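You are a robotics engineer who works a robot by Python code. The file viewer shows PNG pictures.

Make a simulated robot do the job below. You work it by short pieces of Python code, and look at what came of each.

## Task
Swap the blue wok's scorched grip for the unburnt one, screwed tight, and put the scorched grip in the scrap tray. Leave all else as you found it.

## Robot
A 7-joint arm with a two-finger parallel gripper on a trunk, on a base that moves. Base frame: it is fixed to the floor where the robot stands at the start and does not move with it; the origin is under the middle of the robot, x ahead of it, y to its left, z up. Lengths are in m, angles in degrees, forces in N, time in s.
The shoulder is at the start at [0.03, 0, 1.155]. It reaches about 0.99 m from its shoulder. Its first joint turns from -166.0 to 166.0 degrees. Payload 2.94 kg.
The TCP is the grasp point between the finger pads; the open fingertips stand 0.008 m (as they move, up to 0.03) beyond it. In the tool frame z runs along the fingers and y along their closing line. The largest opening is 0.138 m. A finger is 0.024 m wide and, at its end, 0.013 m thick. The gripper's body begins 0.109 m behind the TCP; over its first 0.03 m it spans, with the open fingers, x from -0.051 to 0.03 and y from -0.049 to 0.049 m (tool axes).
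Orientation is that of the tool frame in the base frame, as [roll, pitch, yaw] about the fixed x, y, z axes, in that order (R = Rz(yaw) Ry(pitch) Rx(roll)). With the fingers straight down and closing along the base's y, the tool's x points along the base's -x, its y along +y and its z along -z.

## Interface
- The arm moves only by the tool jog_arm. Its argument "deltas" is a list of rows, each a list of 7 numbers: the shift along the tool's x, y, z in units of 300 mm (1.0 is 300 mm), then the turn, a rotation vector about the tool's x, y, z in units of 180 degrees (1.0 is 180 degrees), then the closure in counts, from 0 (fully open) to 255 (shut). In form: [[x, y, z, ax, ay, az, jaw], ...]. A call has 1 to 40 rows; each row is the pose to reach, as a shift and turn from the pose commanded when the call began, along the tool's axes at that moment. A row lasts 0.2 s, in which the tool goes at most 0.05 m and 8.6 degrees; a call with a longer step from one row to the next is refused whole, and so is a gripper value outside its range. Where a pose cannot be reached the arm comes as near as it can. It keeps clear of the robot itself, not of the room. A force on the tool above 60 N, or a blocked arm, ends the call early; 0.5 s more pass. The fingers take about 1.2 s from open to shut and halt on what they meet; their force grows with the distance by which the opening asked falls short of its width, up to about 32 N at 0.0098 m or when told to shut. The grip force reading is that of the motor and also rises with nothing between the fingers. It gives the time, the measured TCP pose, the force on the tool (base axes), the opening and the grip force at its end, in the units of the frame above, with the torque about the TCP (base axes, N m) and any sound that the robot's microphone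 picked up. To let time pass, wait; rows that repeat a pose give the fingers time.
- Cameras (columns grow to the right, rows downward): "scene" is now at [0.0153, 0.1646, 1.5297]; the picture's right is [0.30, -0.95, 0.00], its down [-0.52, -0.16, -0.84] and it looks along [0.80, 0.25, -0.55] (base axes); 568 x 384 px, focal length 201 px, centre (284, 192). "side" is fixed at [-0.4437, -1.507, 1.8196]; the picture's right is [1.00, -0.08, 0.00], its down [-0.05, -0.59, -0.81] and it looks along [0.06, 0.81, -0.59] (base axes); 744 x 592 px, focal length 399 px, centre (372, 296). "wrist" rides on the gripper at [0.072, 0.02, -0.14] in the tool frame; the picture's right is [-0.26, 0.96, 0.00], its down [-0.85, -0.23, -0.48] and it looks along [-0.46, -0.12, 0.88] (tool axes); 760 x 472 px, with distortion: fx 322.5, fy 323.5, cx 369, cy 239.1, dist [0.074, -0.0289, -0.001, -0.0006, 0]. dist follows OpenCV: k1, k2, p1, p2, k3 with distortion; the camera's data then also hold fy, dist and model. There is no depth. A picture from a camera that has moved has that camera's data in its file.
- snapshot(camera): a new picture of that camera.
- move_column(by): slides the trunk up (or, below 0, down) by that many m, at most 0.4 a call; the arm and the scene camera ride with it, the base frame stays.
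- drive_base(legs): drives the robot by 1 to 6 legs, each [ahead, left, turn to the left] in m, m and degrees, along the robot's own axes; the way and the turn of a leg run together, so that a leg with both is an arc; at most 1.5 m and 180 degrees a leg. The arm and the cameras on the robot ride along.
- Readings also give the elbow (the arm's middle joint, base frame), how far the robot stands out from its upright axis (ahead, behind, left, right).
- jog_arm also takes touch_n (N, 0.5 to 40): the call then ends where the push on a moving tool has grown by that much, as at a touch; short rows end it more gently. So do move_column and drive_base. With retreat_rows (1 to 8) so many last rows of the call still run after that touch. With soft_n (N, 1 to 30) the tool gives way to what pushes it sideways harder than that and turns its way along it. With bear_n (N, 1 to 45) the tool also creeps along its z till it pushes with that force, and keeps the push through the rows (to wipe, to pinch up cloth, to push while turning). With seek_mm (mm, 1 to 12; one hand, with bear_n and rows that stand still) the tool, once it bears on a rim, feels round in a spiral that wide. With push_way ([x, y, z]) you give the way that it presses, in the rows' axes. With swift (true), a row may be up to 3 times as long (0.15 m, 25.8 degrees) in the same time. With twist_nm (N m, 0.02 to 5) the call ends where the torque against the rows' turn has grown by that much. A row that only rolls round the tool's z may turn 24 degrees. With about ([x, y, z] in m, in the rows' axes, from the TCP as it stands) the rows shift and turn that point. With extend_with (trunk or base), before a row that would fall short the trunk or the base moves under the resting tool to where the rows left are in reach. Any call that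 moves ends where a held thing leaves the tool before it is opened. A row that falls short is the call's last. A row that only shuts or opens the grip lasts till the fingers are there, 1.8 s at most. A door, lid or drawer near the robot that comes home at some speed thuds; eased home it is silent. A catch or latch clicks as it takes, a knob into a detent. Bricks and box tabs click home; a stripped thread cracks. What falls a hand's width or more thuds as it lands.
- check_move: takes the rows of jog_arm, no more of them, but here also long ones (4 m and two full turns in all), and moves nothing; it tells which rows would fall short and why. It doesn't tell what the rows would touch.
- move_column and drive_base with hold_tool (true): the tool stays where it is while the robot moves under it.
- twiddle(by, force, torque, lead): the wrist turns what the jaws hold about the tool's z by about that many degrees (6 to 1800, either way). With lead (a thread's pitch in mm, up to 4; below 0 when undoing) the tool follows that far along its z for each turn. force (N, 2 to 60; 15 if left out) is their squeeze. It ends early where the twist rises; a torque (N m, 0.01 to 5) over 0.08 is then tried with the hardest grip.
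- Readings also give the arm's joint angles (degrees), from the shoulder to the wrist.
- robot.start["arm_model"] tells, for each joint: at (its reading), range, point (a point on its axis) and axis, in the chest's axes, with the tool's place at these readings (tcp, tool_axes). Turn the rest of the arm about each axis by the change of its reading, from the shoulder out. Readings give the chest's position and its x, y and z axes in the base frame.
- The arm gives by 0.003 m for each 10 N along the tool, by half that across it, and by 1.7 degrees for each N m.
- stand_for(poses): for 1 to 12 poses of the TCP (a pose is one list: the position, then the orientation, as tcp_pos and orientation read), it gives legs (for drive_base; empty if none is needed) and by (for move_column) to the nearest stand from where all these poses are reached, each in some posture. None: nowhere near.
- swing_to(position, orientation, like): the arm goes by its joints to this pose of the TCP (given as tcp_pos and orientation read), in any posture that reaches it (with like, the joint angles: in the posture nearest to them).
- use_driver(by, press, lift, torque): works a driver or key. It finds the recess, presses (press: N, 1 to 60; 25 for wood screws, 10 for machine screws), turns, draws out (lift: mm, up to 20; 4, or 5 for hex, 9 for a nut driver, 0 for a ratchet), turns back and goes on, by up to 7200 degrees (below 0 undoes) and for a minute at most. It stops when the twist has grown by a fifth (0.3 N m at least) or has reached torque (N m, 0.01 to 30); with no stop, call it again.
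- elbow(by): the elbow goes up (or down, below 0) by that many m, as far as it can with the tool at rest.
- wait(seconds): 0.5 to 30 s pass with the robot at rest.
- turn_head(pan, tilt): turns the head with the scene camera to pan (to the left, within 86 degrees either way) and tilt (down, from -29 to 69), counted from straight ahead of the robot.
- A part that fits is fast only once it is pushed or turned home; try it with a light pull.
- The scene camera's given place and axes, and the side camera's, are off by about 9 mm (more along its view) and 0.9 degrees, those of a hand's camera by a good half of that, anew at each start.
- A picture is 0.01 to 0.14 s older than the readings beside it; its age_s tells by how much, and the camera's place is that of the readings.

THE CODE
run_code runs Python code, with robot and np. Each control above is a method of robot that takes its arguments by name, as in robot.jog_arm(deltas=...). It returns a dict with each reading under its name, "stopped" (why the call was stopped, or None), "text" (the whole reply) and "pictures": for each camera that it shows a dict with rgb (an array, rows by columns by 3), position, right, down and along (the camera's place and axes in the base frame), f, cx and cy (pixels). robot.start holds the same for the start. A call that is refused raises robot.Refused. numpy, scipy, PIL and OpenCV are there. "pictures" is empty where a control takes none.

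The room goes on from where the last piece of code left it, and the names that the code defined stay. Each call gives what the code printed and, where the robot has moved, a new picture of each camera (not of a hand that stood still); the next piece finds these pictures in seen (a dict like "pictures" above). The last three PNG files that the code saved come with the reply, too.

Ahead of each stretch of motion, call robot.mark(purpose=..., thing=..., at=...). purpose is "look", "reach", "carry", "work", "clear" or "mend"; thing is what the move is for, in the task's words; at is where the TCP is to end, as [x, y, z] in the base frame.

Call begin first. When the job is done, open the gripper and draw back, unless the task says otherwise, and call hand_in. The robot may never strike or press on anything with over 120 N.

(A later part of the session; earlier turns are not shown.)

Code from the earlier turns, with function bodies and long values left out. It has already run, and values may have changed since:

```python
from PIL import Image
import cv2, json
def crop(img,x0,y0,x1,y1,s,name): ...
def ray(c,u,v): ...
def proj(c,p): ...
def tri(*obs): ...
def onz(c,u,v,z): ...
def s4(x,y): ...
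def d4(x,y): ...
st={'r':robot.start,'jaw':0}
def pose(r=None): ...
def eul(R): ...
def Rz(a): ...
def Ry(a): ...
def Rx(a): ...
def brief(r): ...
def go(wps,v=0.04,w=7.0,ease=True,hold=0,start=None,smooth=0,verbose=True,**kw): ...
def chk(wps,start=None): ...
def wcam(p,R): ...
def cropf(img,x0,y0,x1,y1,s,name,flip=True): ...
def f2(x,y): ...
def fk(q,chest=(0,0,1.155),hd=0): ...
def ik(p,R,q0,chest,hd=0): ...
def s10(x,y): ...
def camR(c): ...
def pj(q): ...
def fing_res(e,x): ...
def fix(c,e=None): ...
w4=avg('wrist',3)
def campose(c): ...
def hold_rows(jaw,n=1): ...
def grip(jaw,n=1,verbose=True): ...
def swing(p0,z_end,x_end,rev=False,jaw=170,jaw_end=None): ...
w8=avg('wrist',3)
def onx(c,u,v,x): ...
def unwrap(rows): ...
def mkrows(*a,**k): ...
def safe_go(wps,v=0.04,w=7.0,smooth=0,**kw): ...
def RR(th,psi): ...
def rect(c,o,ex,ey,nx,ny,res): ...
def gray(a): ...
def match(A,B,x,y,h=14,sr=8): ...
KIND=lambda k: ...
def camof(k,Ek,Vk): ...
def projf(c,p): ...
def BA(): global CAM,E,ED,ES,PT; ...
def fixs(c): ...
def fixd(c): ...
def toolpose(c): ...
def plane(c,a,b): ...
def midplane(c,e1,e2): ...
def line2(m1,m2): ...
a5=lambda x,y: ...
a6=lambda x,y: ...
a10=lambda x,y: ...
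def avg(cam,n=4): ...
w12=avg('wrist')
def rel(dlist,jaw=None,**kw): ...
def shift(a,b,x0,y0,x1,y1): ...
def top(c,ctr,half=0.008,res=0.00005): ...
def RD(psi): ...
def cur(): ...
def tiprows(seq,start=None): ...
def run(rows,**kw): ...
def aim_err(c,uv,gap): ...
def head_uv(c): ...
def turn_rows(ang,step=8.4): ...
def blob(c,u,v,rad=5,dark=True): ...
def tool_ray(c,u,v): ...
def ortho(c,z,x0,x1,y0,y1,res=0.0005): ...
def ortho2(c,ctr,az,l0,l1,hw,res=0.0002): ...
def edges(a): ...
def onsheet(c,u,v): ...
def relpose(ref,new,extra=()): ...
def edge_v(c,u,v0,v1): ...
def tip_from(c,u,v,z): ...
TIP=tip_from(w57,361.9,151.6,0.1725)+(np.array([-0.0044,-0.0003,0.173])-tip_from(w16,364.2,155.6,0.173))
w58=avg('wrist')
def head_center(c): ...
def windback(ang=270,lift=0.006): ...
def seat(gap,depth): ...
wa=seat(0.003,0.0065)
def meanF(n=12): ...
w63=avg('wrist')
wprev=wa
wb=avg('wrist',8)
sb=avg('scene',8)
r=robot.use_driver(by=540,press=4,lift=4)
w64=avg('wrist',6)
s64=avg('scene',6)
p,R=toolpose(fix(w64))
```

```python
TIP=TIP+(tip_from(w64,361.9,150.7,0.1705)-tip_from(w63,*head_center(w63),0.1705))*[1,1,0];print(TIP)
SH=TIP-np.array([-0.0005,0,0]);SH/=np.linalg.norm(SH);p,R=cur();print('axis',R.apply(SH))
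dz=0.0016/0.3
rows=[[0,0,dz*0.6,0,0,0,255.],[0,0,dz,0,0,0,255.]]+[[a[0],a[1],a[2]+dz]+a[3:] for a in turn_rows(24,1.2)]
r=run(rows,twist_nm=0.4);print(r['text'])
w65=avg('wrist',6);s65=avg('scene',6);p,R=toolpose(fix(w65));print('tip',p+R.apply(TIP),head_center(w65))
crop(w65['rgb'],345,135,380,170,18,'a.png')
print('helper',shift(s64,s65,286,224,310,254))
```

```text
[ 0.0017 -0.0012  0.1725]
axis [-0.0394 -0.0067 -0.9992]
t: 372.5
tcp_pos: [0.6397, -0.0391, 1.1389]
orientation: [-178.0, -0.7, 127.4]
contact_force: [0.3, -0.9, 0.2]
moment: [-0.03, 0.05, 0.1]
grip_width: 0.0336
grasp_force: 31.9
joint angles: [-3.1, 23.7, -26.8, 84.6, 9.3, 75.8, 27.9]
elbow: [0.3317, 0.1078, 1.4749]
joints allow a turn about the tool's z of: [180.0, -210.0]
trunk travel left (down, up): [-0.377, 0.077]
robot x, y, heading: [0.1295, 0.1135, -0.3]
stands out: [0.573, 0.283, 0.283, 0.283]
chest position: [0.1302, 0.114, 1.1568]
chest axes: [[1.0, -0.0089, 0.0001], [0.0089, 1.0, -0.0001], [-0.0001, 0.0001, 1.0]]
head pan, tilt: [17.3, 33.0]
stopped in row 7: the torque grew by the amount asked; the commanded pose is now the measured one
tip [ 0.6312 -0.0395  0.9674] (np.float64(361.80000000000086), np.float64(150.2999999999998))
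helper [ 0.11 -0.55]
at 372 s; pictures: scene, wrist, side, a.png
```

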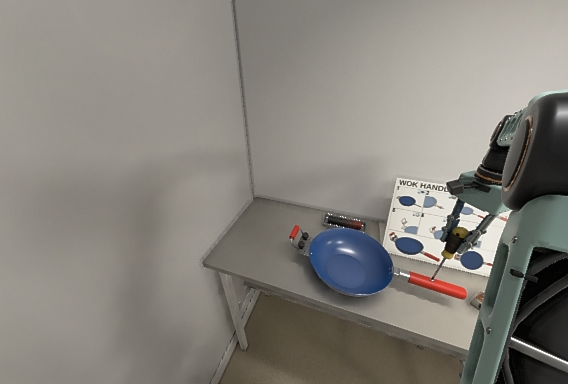

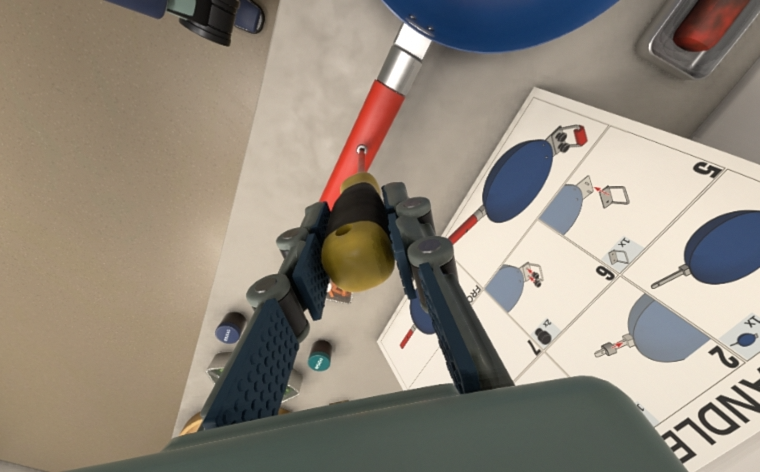

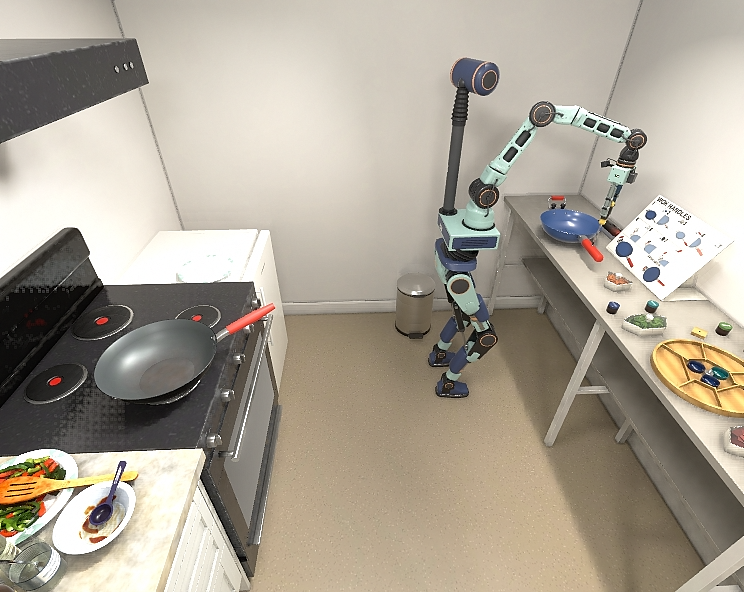

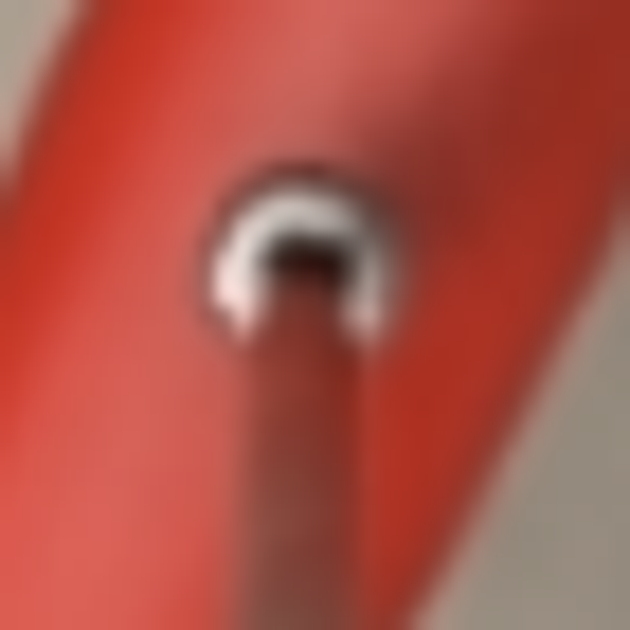

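```python
robot.mark(purpose='carry',thing='the screwdriver, back to its place by way of the bench edge',at=[0.526,0.5178,0.897])
p,R=cur()
r=go([(p+R.apply([0,0,-0.02]),R,255),((0.645,-0.02,1.20),RR(0,-25),255)],0.02,7,start=(p,R),smooth=0.7,verbose=False);brief(r)
w66=avg('wrist',6);s66=avg('scene',6)
wps=[((0.67,0.15,1.25),RR(6,50),255),((0.67,0.42,1.21),RR(28,125),255),((0.61,0.53,1.09),RR(58,168),255),((0.535,0.519,0.96),RR(83,180),255),((0.526,0.518,0.912),RR(85.7,180),255)]
r=safe_go(wps,0.04,7.5,smooth=1.2,start=cur(),verbose=False);brief(r)
r=go([((0.526,0.518,0.8935),RR(85.7,180),255)],v=0.004,ease=False,start=cur(),touch_n=2)
w67=avg('wrist');print(toolpose(fix(w67))[0])
crop(w66['rgb'],250,40,520,200,5,'a.png')
```

```text
{'t': 374.3, 'stopped': None, 'tcp_pos': [0.6458, -0.0213, 1.1991], 'orientation': [179.8, 0.2, 155.0], 'contact_force': [0.1, -0.6, -0.8], 'moment': [-0.05, -0.01, 0.02], 'grip_width': 0.0336, 'grasp_force': 31.9, 'joint angles': [-0.7, 20.3, -21.6, 78.6, 7.6, 82.4, 3.9], 'robot x, y, heading': [0.1294, 0.1135, -0.3], 'chest position': [0.1303, 0.114, 1.1569]}
35 every row is in reach
{'t': 381.7, 'stopped': None, 'tcp_pos': [0.5229, 0.5178, 0.9142], 'orientation': [-176.0, -85.1, -3.8], 'contact_force': [0.1, 0.6, -0.9], 'moment': [-0.01, 0.04, 0.01], 'grip_width': 0.0328, 'grasp_force': 31.3, 'joint angles': [-78.2, 64.4, -0.2, 109.1, -102.0, 83.5, -6.0], 'robot x, y, heading': [0.1295, 0.1135, -0.3], 'chest position': [0.1304, 0.1139, 1.1569]}
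t: 383.6
tcp_pos: [0.526, 0.5198, 0.8969]
orientation: [177.1, -85.9, 3.0]
contact_force: [-0.4, -0.1, 0.9]
moment: [0.0, 0.03, -0.01]
grip_width: 0.0328
grasp_force: 31.4
joint angles: [-78.1, 67.7, -0.8, 106.5, -102.2, 83.9, -5.7]
elbow: [0.2378, 0.4503, 1.2581]
joints allow a turn about the tool's z of: [190.0, -160.0]
trunk travel left (down, up): [-0.377, 0.077]
robot x, y, heading: [0.1295, 0.1135, -0.3]
stands out: [0.423, 0.283, 0.454, 0.283]
chest position: [0.1303, 0.1139, 1.1569]
chest axes: [[1.0, -0.0089, 0.0], [0.0089, 1.0, 0.0], [0.0, 0.0, 1.0]]
head pan, tilt: [17.3, 33.0]
stopped in row 6: the force on the tool changed by as much as was asked; the commanded pose now lies on the row's line, as far along as the tool got
[0.527  0.52   0.8974]
at 384 s; pictures: scene, wrist, side, a.png
```

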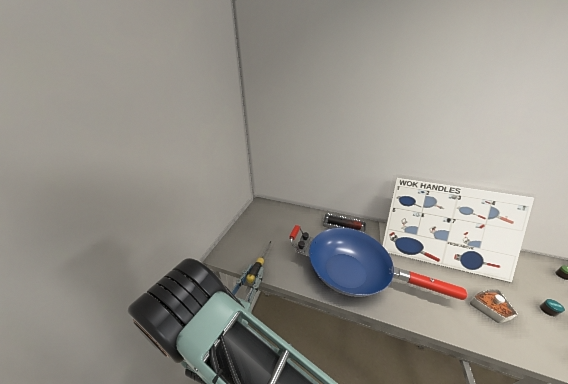

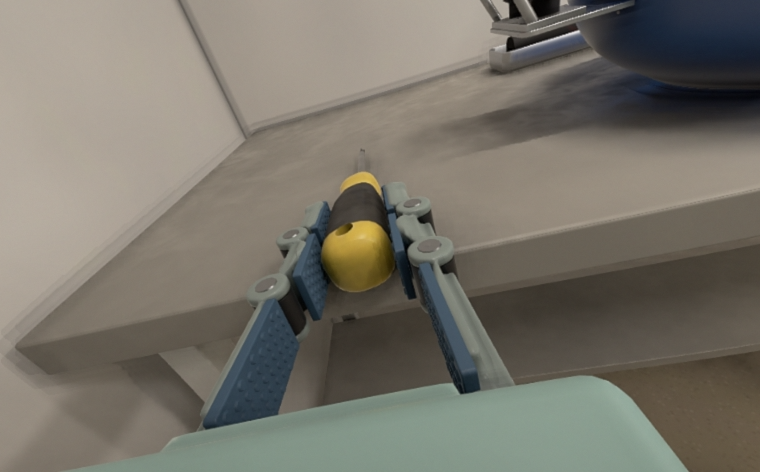

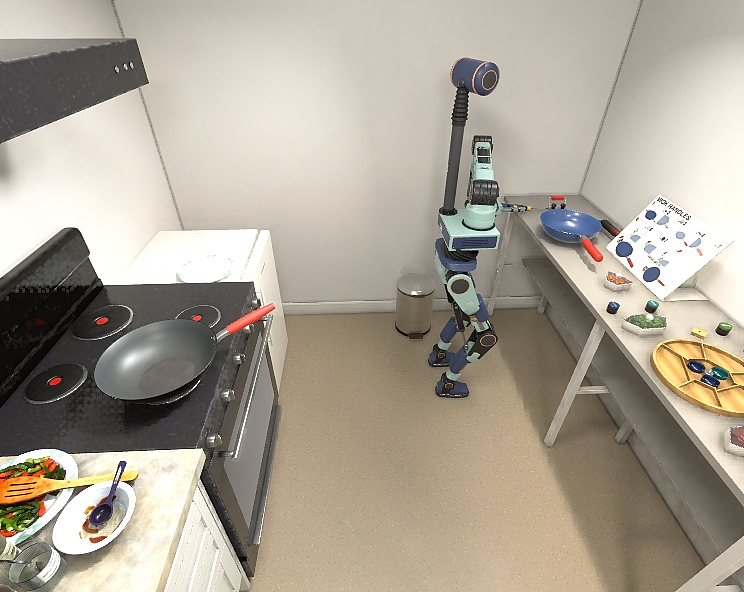

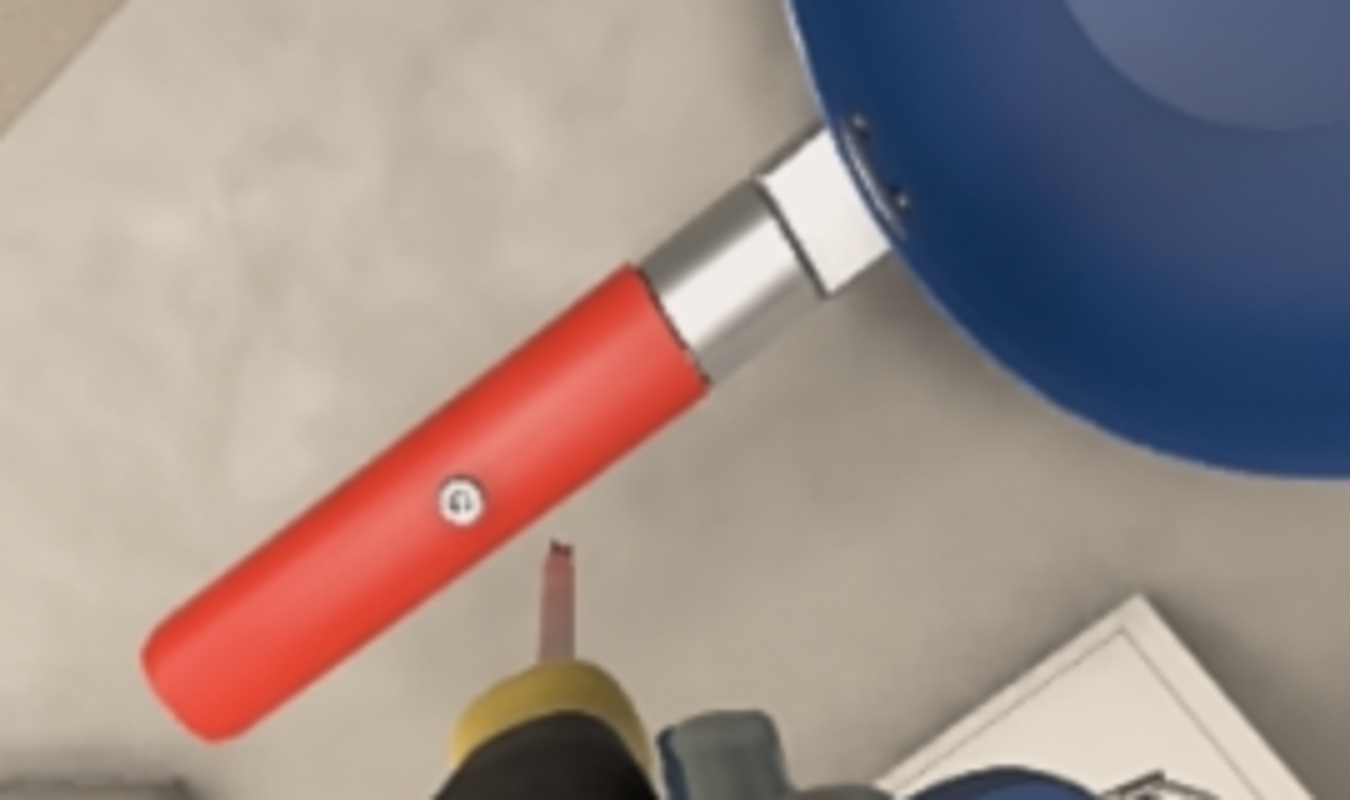

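```python
robot.mark(purpose='reach',thing='the screwdriver, across its handle',at=[0.531,0.52,0.9165])
r=grip(160)
p,R=cur()
wps=swing(np.array([0.5315,p[1],0.9168]),0.9005,p[0],rev=True,jaw=160)
for a in wps:print(a[0])
r=safe_go(wps,0.02,6.0,start=(p,R),verbose=False);brief(r)
w68=avg('wrist');print(toolpose(fix(w68))[0])
Image.fromarray(np.hstack([w8['rgb'][:320,230:480],w68['rgb'][:320,230:480]])).resize((1500,960),Image.BICUBIC).save('a.png')
```

```text
{'t': 384.4, 'stopped': None, 'tcp_pos': [0.526, 0.5199, 0.8969], 'orientation': [177.1, -85.9, 3.0], 'contact_force': [-0.3, -0.5, -0.2], 'moment': [-0.01, 0.0, 0.01], 'grip_width': 0.0515, 'grasp_force': 0.0, 'joint angles': [-78.1, 67.7, -0.8, 106.5, -102.2, 83.9, -5.7], 'robot x, y, heading': [0.1295, 0.1135, -0.3], 'chest position': [0.1304, 0.1139, 1.1569]}
[0.5274 0.52   0.9085]
[0.5283 0.52   0.9149]
[0.5291 0.52   0.9191]
[0.5299 0.52   0.9209]
[0.5307 0.52   0.92  ]
[0.5315 0.52   0.9168]
17 every row is in reach
{'t': 388.2, 'stopped': None, 'tcp_pos': [0.5319, 0.5194, 0.9156], 'orientation': [-179.9, 0.2, 0.1], 'contact_force': [-0.3, -0.6, -0.2], 'moment': [0.01, 0.0, 0.02], 'grip_width': 0.0521, 'grasp_force': 0.0, 'joint angles': [-22.5, 48.7, 37.9, 90.1, -34.7, 53.5, -108.6], 'robot x, y, heading': [0.1295, 0.1135, -0.3], 'chest position': [0.1306, 0.1139, 1.1569]}
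[0.5309 0.5198 0.9153]
at 388 s; pictures: scene, wrist, side, a.png
```

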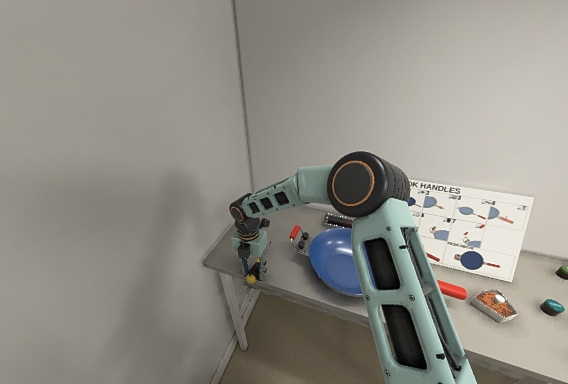

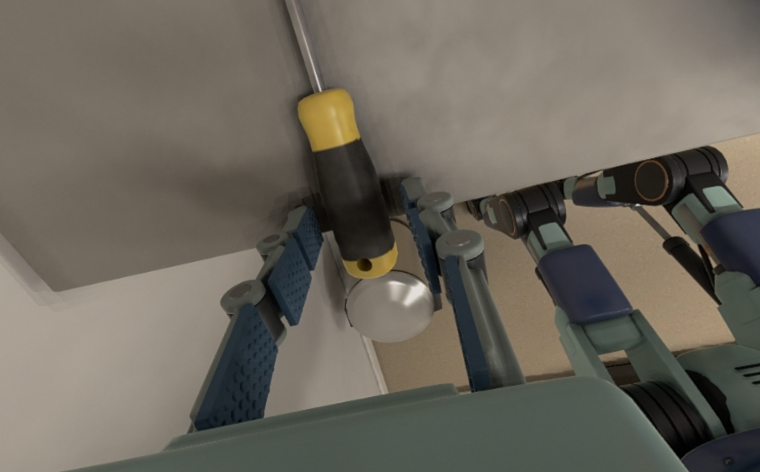

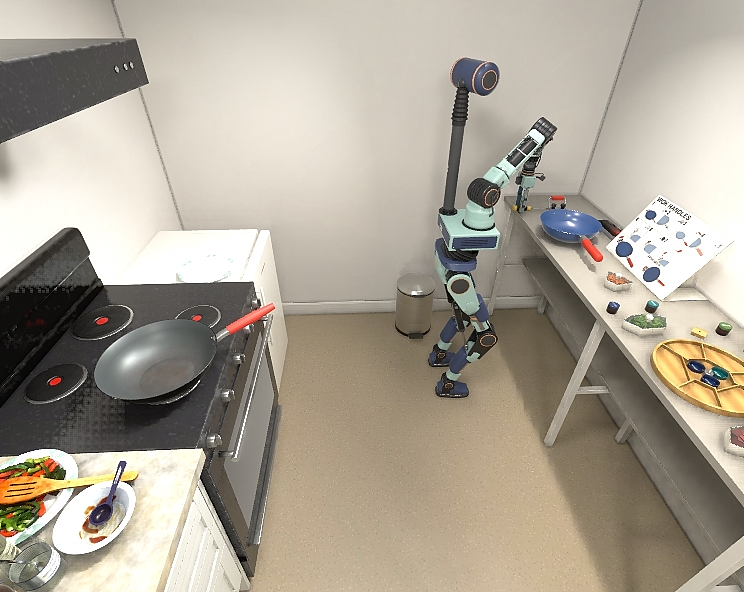

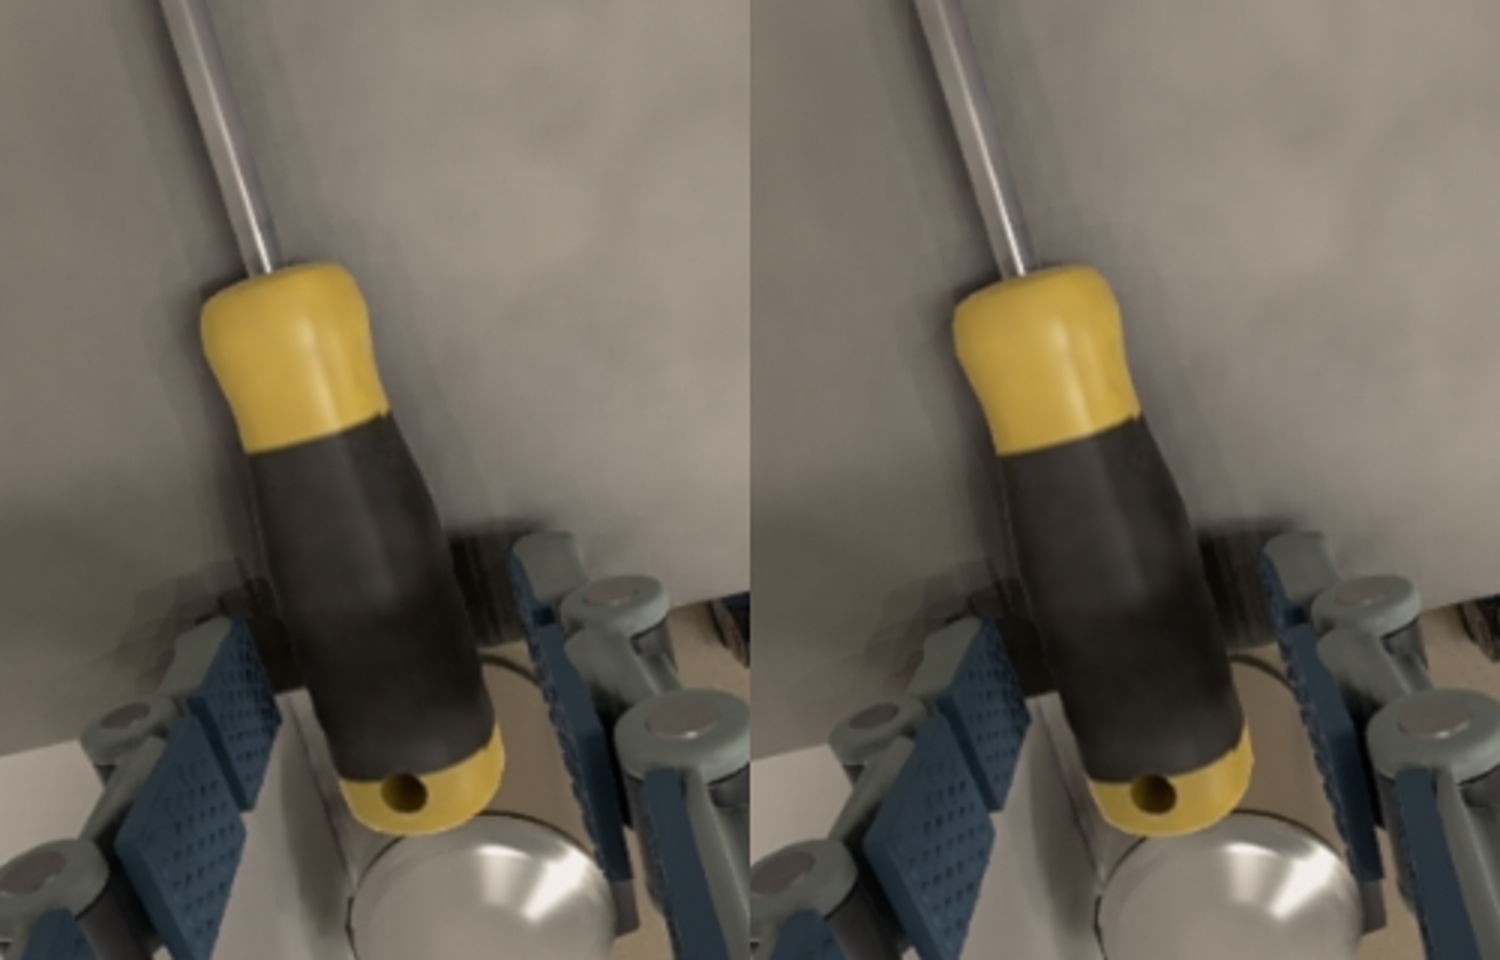

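```python
r=grip(255)
HP=np.array([0.734,0.466,0.9163]);Rh=RR(0,-8.6)
robot.mark(purpose='carry',thing='the screwdriver, back to its place',at=list(HP))
wps=[((0.53,0.522,0.99),RR(0,179),255),((0.545,0.545,1.06),RR(0,150),255),((0.61,0.565,1.075),RR(0,90),255),((0.69,0.53,1.07),RR(0,25),255),((0.733,0.472,1.04),Rh,255),((0.734,0.467,1.0),Rh,255)]
r=safe_go(wps,0.035,7.5,smooth=1.3,start=cur(),verbose=False);brief(r)
w69=avg('wrist');c=fix(w69);print(toolpose(c)[0])
Image.fromarray(np.hstack([ortho(c_,1.008,0.60,0.76,0.36,0.50,0.00025) for c_ in (c,fix(w4))])).save('a.png')
```

```text
{'t': 388.9, 'stopped': None, 'tcp_pos': [0.5318, 0.5191, 0.9156], 'orientation': [-179.9, 0.2, 0.0], 'contact_force': [-0.6, -1.0, -0.1], 'moment': [0.03, 0.02, -0.01], 'grip_width': 0.0331, 'grasp_force': 32.3, 'joint angles': [-22.4, 48.7, 37.9, 90.1, -34.7, 53.6, -108.6], 'robot x, y, heading': [0.1295, 0.1135, -0.3], 'chest position': [0.1304, 0.1139, 1.1569]}
31 every row is in reach
{'t': 395.5, 'stopped': None, 'tcp_pos': [0.7348, 0.4659, 1.0018], 'orientation': [-179.8, 0.2, 171.7], 'contact_force': [-0.3, -0.5, -1.0], 'moment': [0.01, -0.08, -0.03], 'grip_width': 0.0331, 'grasp_force': 31.3, 'joint angles': [-30.3, 58.1, 4.8, 44.9, -4.4, 77.1, 41.6], 'robot x, y, heading': [0.1294, 0.1135, -0.3], 'chest position': [0.1305, 0.1141, 1.1569]}
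[0.7334 0.4645 1.0011]
at 395 s; pictures: scene, wrist, side, a.png
```

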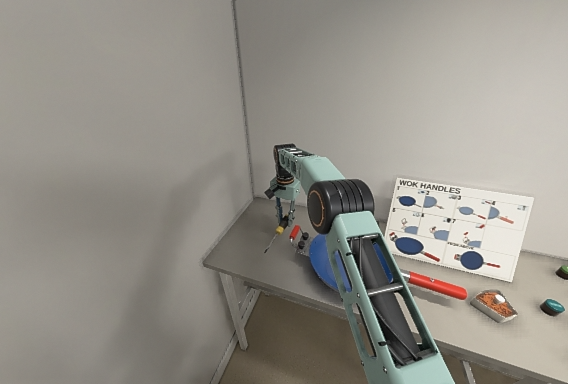

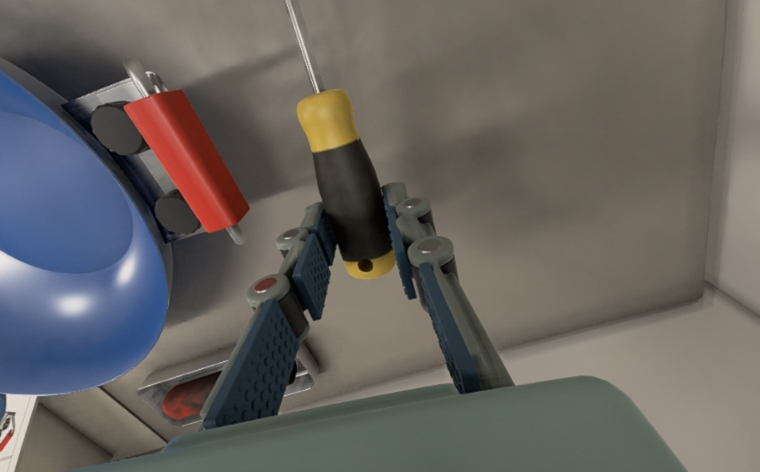

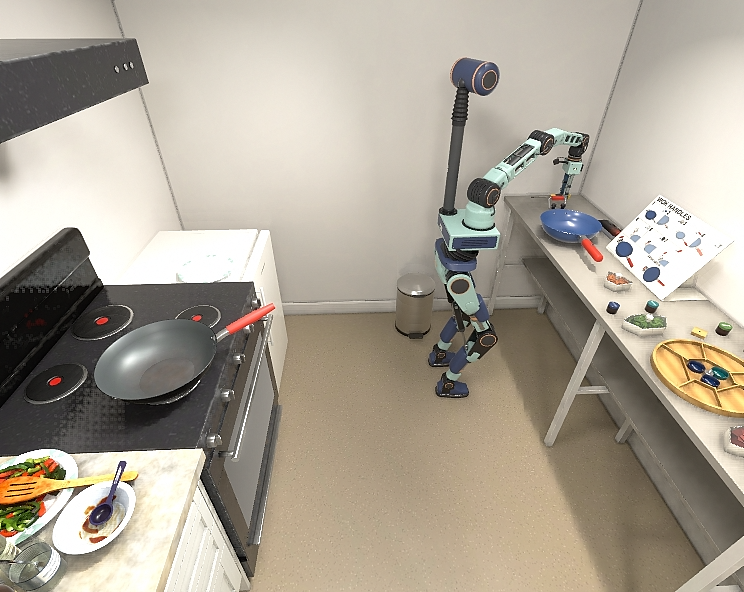

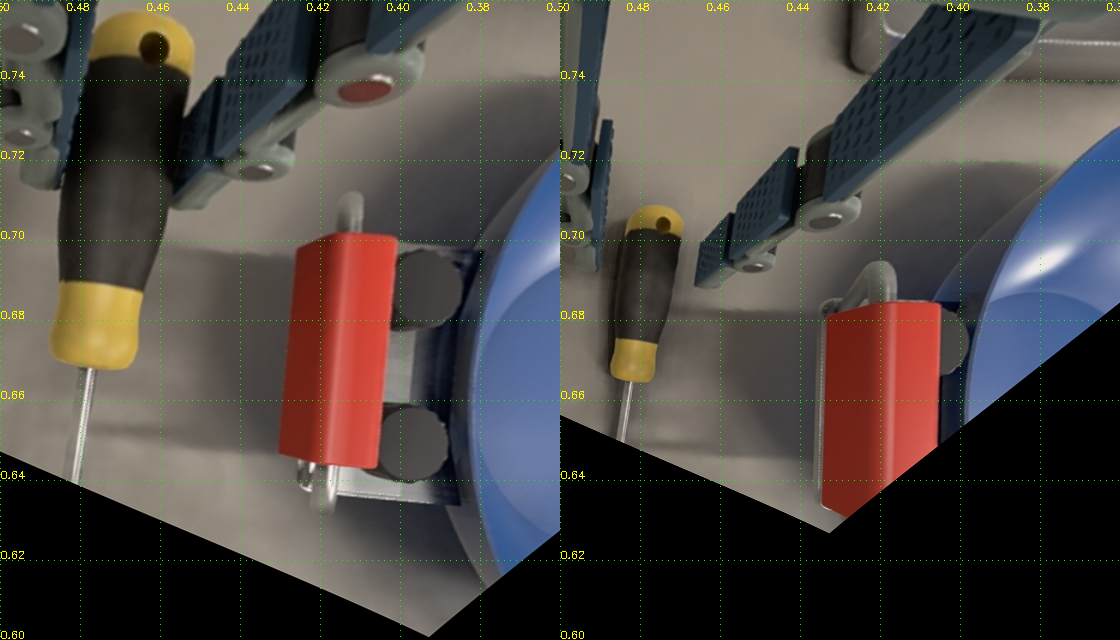

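```python
HP=np.array([0.738,0.469,0.9163])
r=go([(HP+[0,0,0.06],Rh,255),(HP+[0,0,0.011],Rh,255)],v=0.02,start=cur(),verbose=False);brief(r)
r=go([(HP+[0,0,-0.005],Rh,255)],v=0.003,ease=False,start=cur(),touch_n=2,verbose=False);brief(r)
assert r['stopped'] and r['tcp_pos'][2]<0.92
robot.mark(purpose='clear',thing='the screwdriver',at=[0.50,0.33,1.17])
r=grip(168)
p,R=cur()
r=safe_go([(p+[0,0.003,0.08],R,165),(p+[-0.01,0.003,0.17],R,150),((0.62,0.41,1.15),RR(0,-3),60),((0.50,0.33,1.17),RR(0,0),0)],0.04,7,smooth=1,start=(p,R))
w70=avg('wrist',6);s70=avg('scene',6);d70=avg('side',6)
crop(s70['rgb'],230,170,568,330,4,'a.png');crop(d70['rgb'],490,160,744,440,4,'b.png')
```

```text
{'t': 396.9, 'stopped': None, 'tcp_pos': [0.738, 0.4698, 0.9271], 'orientation': [179.8, 0.0, 171.2], 'contact_force': [-0.4, 0.0, -1.1], 'moment': [-0.03, -0.04, 0.02], 'grip_width': 0.0331, 'grasp_force': 32.4, 'joint angles': [-30.3, 63.5, 4.6, 46.5, -4.2, 70.0, 42.1], 'robot x, y, heading': [0.1295, 0.1135, -0.3], 'chest position': [0.1305, 0.114, 1.1569]}
{'t': 398.7, 'stopped': "stopped in row 6: the force on the tool changed by as much as was asked; the commanded pose now lies on the row's line, as far along as the tool got", 'tcp_pos': [0.7391, 0.4705, 0.9166], 'orientation': [179.8, 0.0, 171.7], 'contact_force': [0.5, 0.1, 0.0], 'moment': [-0.05, -0.03, 0.0], 'grip_width': 0.0331, 'grasp_force': 32.0, 'joint angles': [-30.3, 64.4, 4.6, 46.7, -4.3, 68.9, 41.6], 'robot x, y, heading': [0.1295, 0.1135, -0.3], 'chest position': [0.1303, 0.1139, 1.1569]}
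{'t': 399.3, 'stopped': None, 'tcp_pos': [0.7391, 0.4705, 0.9166], 'orientation': [179.8, 0.0, 171.7], 'contact_force': [0.1, 0.6, -0.8], 'moment': [-0.01, 0.01, -0.01], 'grip_width': 0.0467, 'grasp_force': 0.0, 'joint angles': [-30.3, 64.4, 4.6, 46.7, -4.3, 68.9, 41.6], 'robot x, y, heading': [0.1295, 0.1135, -0.3], 'chest position': [0.1304, 0.1139, 1.1569]}
14 every row is in reach
t: 402.6
tcp_pos: [0.5015, 0.3328, 1.1715]
orientation: [-179.8, 0.1, 180.0]
contact_force: [0.0, -0.3, 0.8]
moment: [0.01, 0.0, -0.08]
grip_width: 0.1379
grasp_force: 0.1
joint angles: [-27.1, 4.1, 6.7, 102.9, -0.8, 73.0, 33.6]
elbow: [0.213, 0.1441, 1.5108]
joints allow a turn about the tool's z of: [140.0, -200.0]
trunk travel left (down, up): [-0.377, 0.077]
robot x, y, heading: [0.1295, 0.1135, -0.3]
stands out: [0.419, 0.283, 0.315, 0.283]
chest position: [0.1305, 0.114, 1.1569]
chest axes: [[1.0, -0.0089, -0.0002], [0.0089, 1.0, -0.0001], [0.0002, 0.0001, 1.0]]
head pan, tilt: [17.3, 33.0]
at 403 s; pictures: scene, wrist, side, a.png, b.png
```

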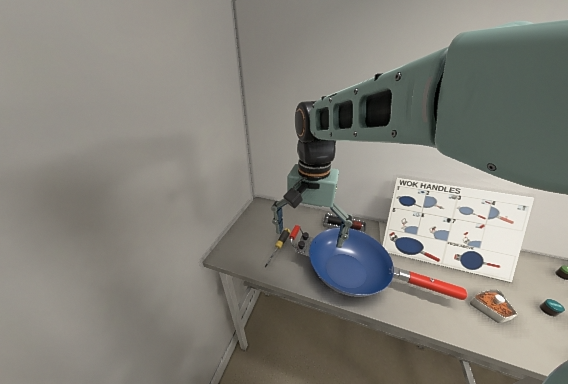

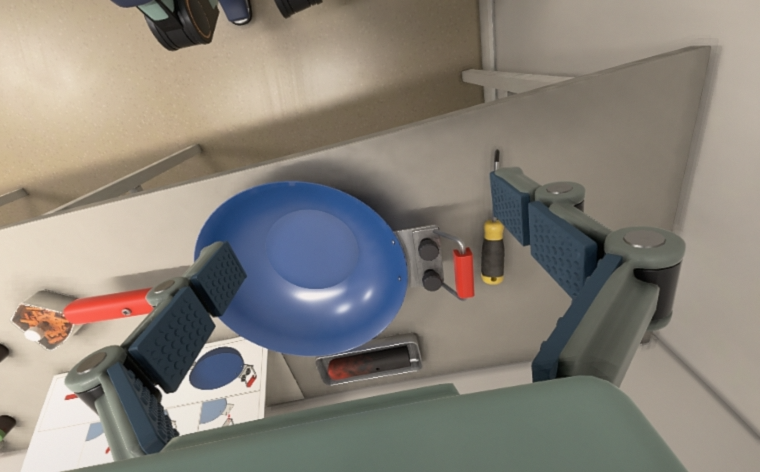

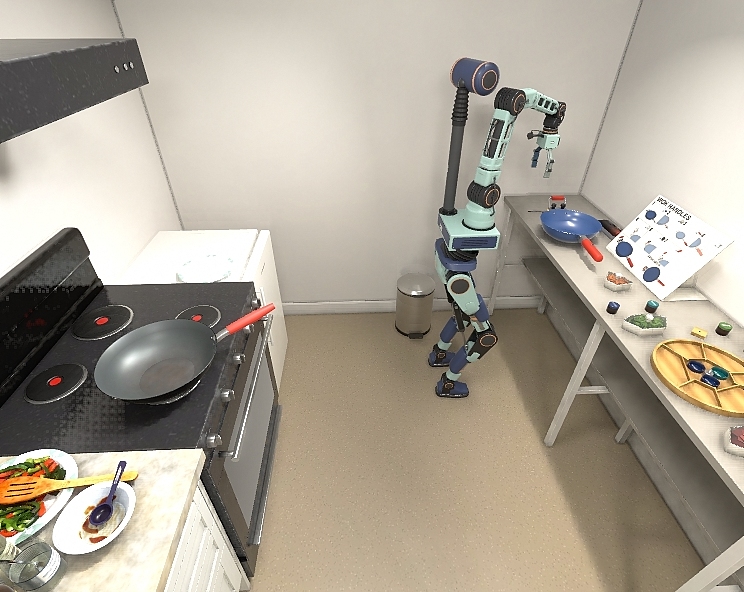

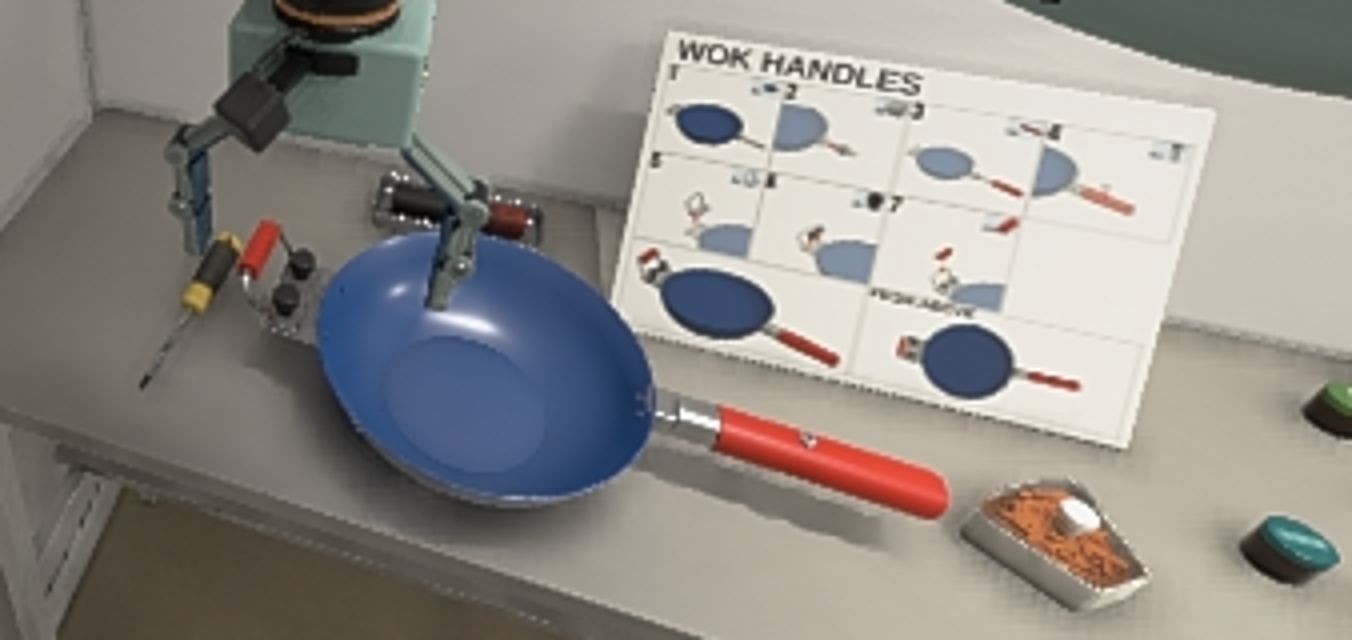

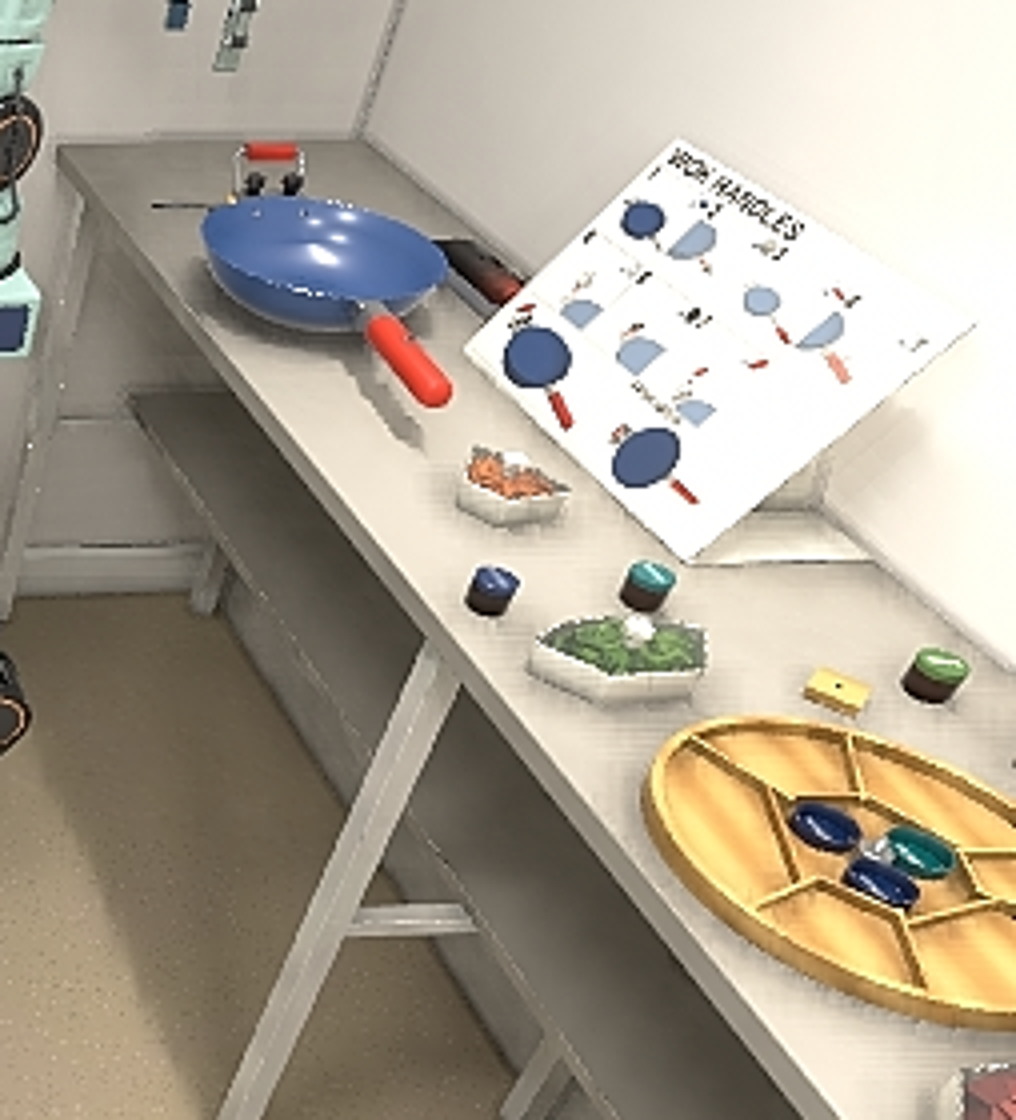

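```python
crop(w70['rgb'],55,275,175,335,10,'a.png')
print('screw head',tri((fix(w66),250+461/5,40+501/5),(fix(w70),126.7,312.3),(fixs(s70),230+808/4,170+439/4)),'at the start',PT['screw'])
def circ(c,pts,z):
    Q=np.array([onz(c,u,v,z)[:2] for u,v in pts]);A=np.c_[2*Q,np.ones(len(Q))];x=np.linalg.lstsq(A,(Q**2).sum(1),rcond=None)[0];return x[:2],np.sqrt(x[2]+x[:2]@x[:2])
print('wok floor now',circ(fix(w70),[(268,243),(308,209),(359,255),(320,289)],0.884),'start',circ(fix(w12),[(511,108),(648,35),(565,145),(590,1),(530,45),(632,105)],0.884))
print('driver tip',onz(fix(w70),497,150,0.888),'butt',onz(fix(w70),492,284,0.903))
```

```text
screw head (array([ 0.632 , -0.0399,  0.9666]), [0.0003, 0.0002, 0.0005]) at the start [ 0.6435 -0.041   0.9684]
wok floor now (array([0.6535, 0.2063]), np.float64(0.07105422666809226)) start (array([0.6495, 0.204 ]), np.float64(0.07195662319875921))
driver tip [0.5714 0.4909 0.888 ] butt [0.7738 0.4612 0.903 ]
at 403 s; pictures: a.png
```

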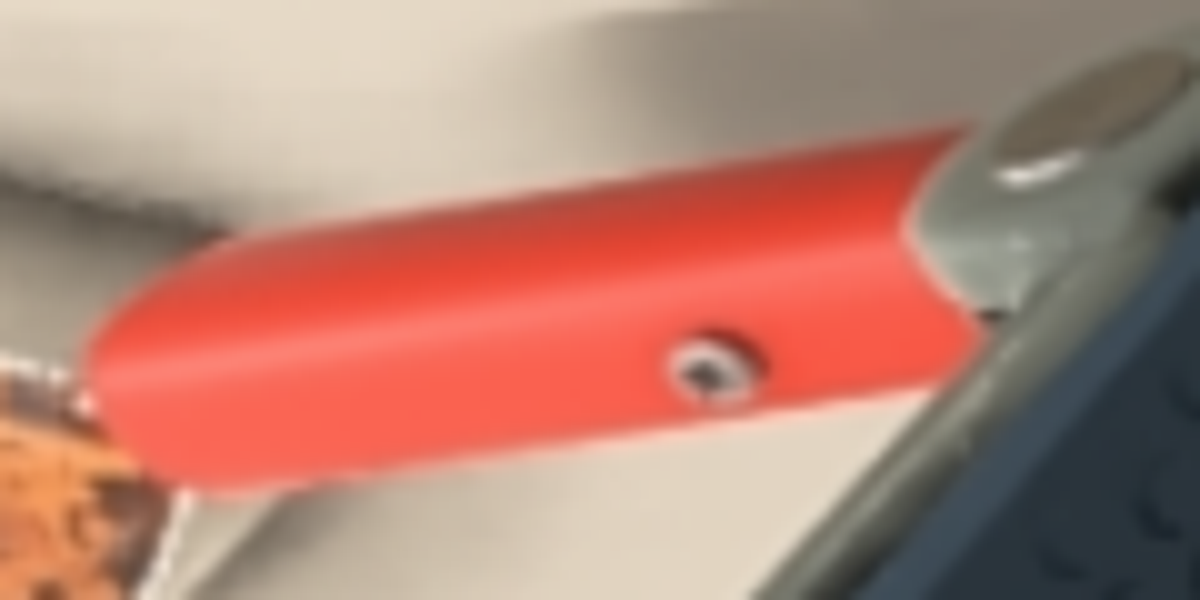

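Request:
hand_in()

```text
Handed in.
```

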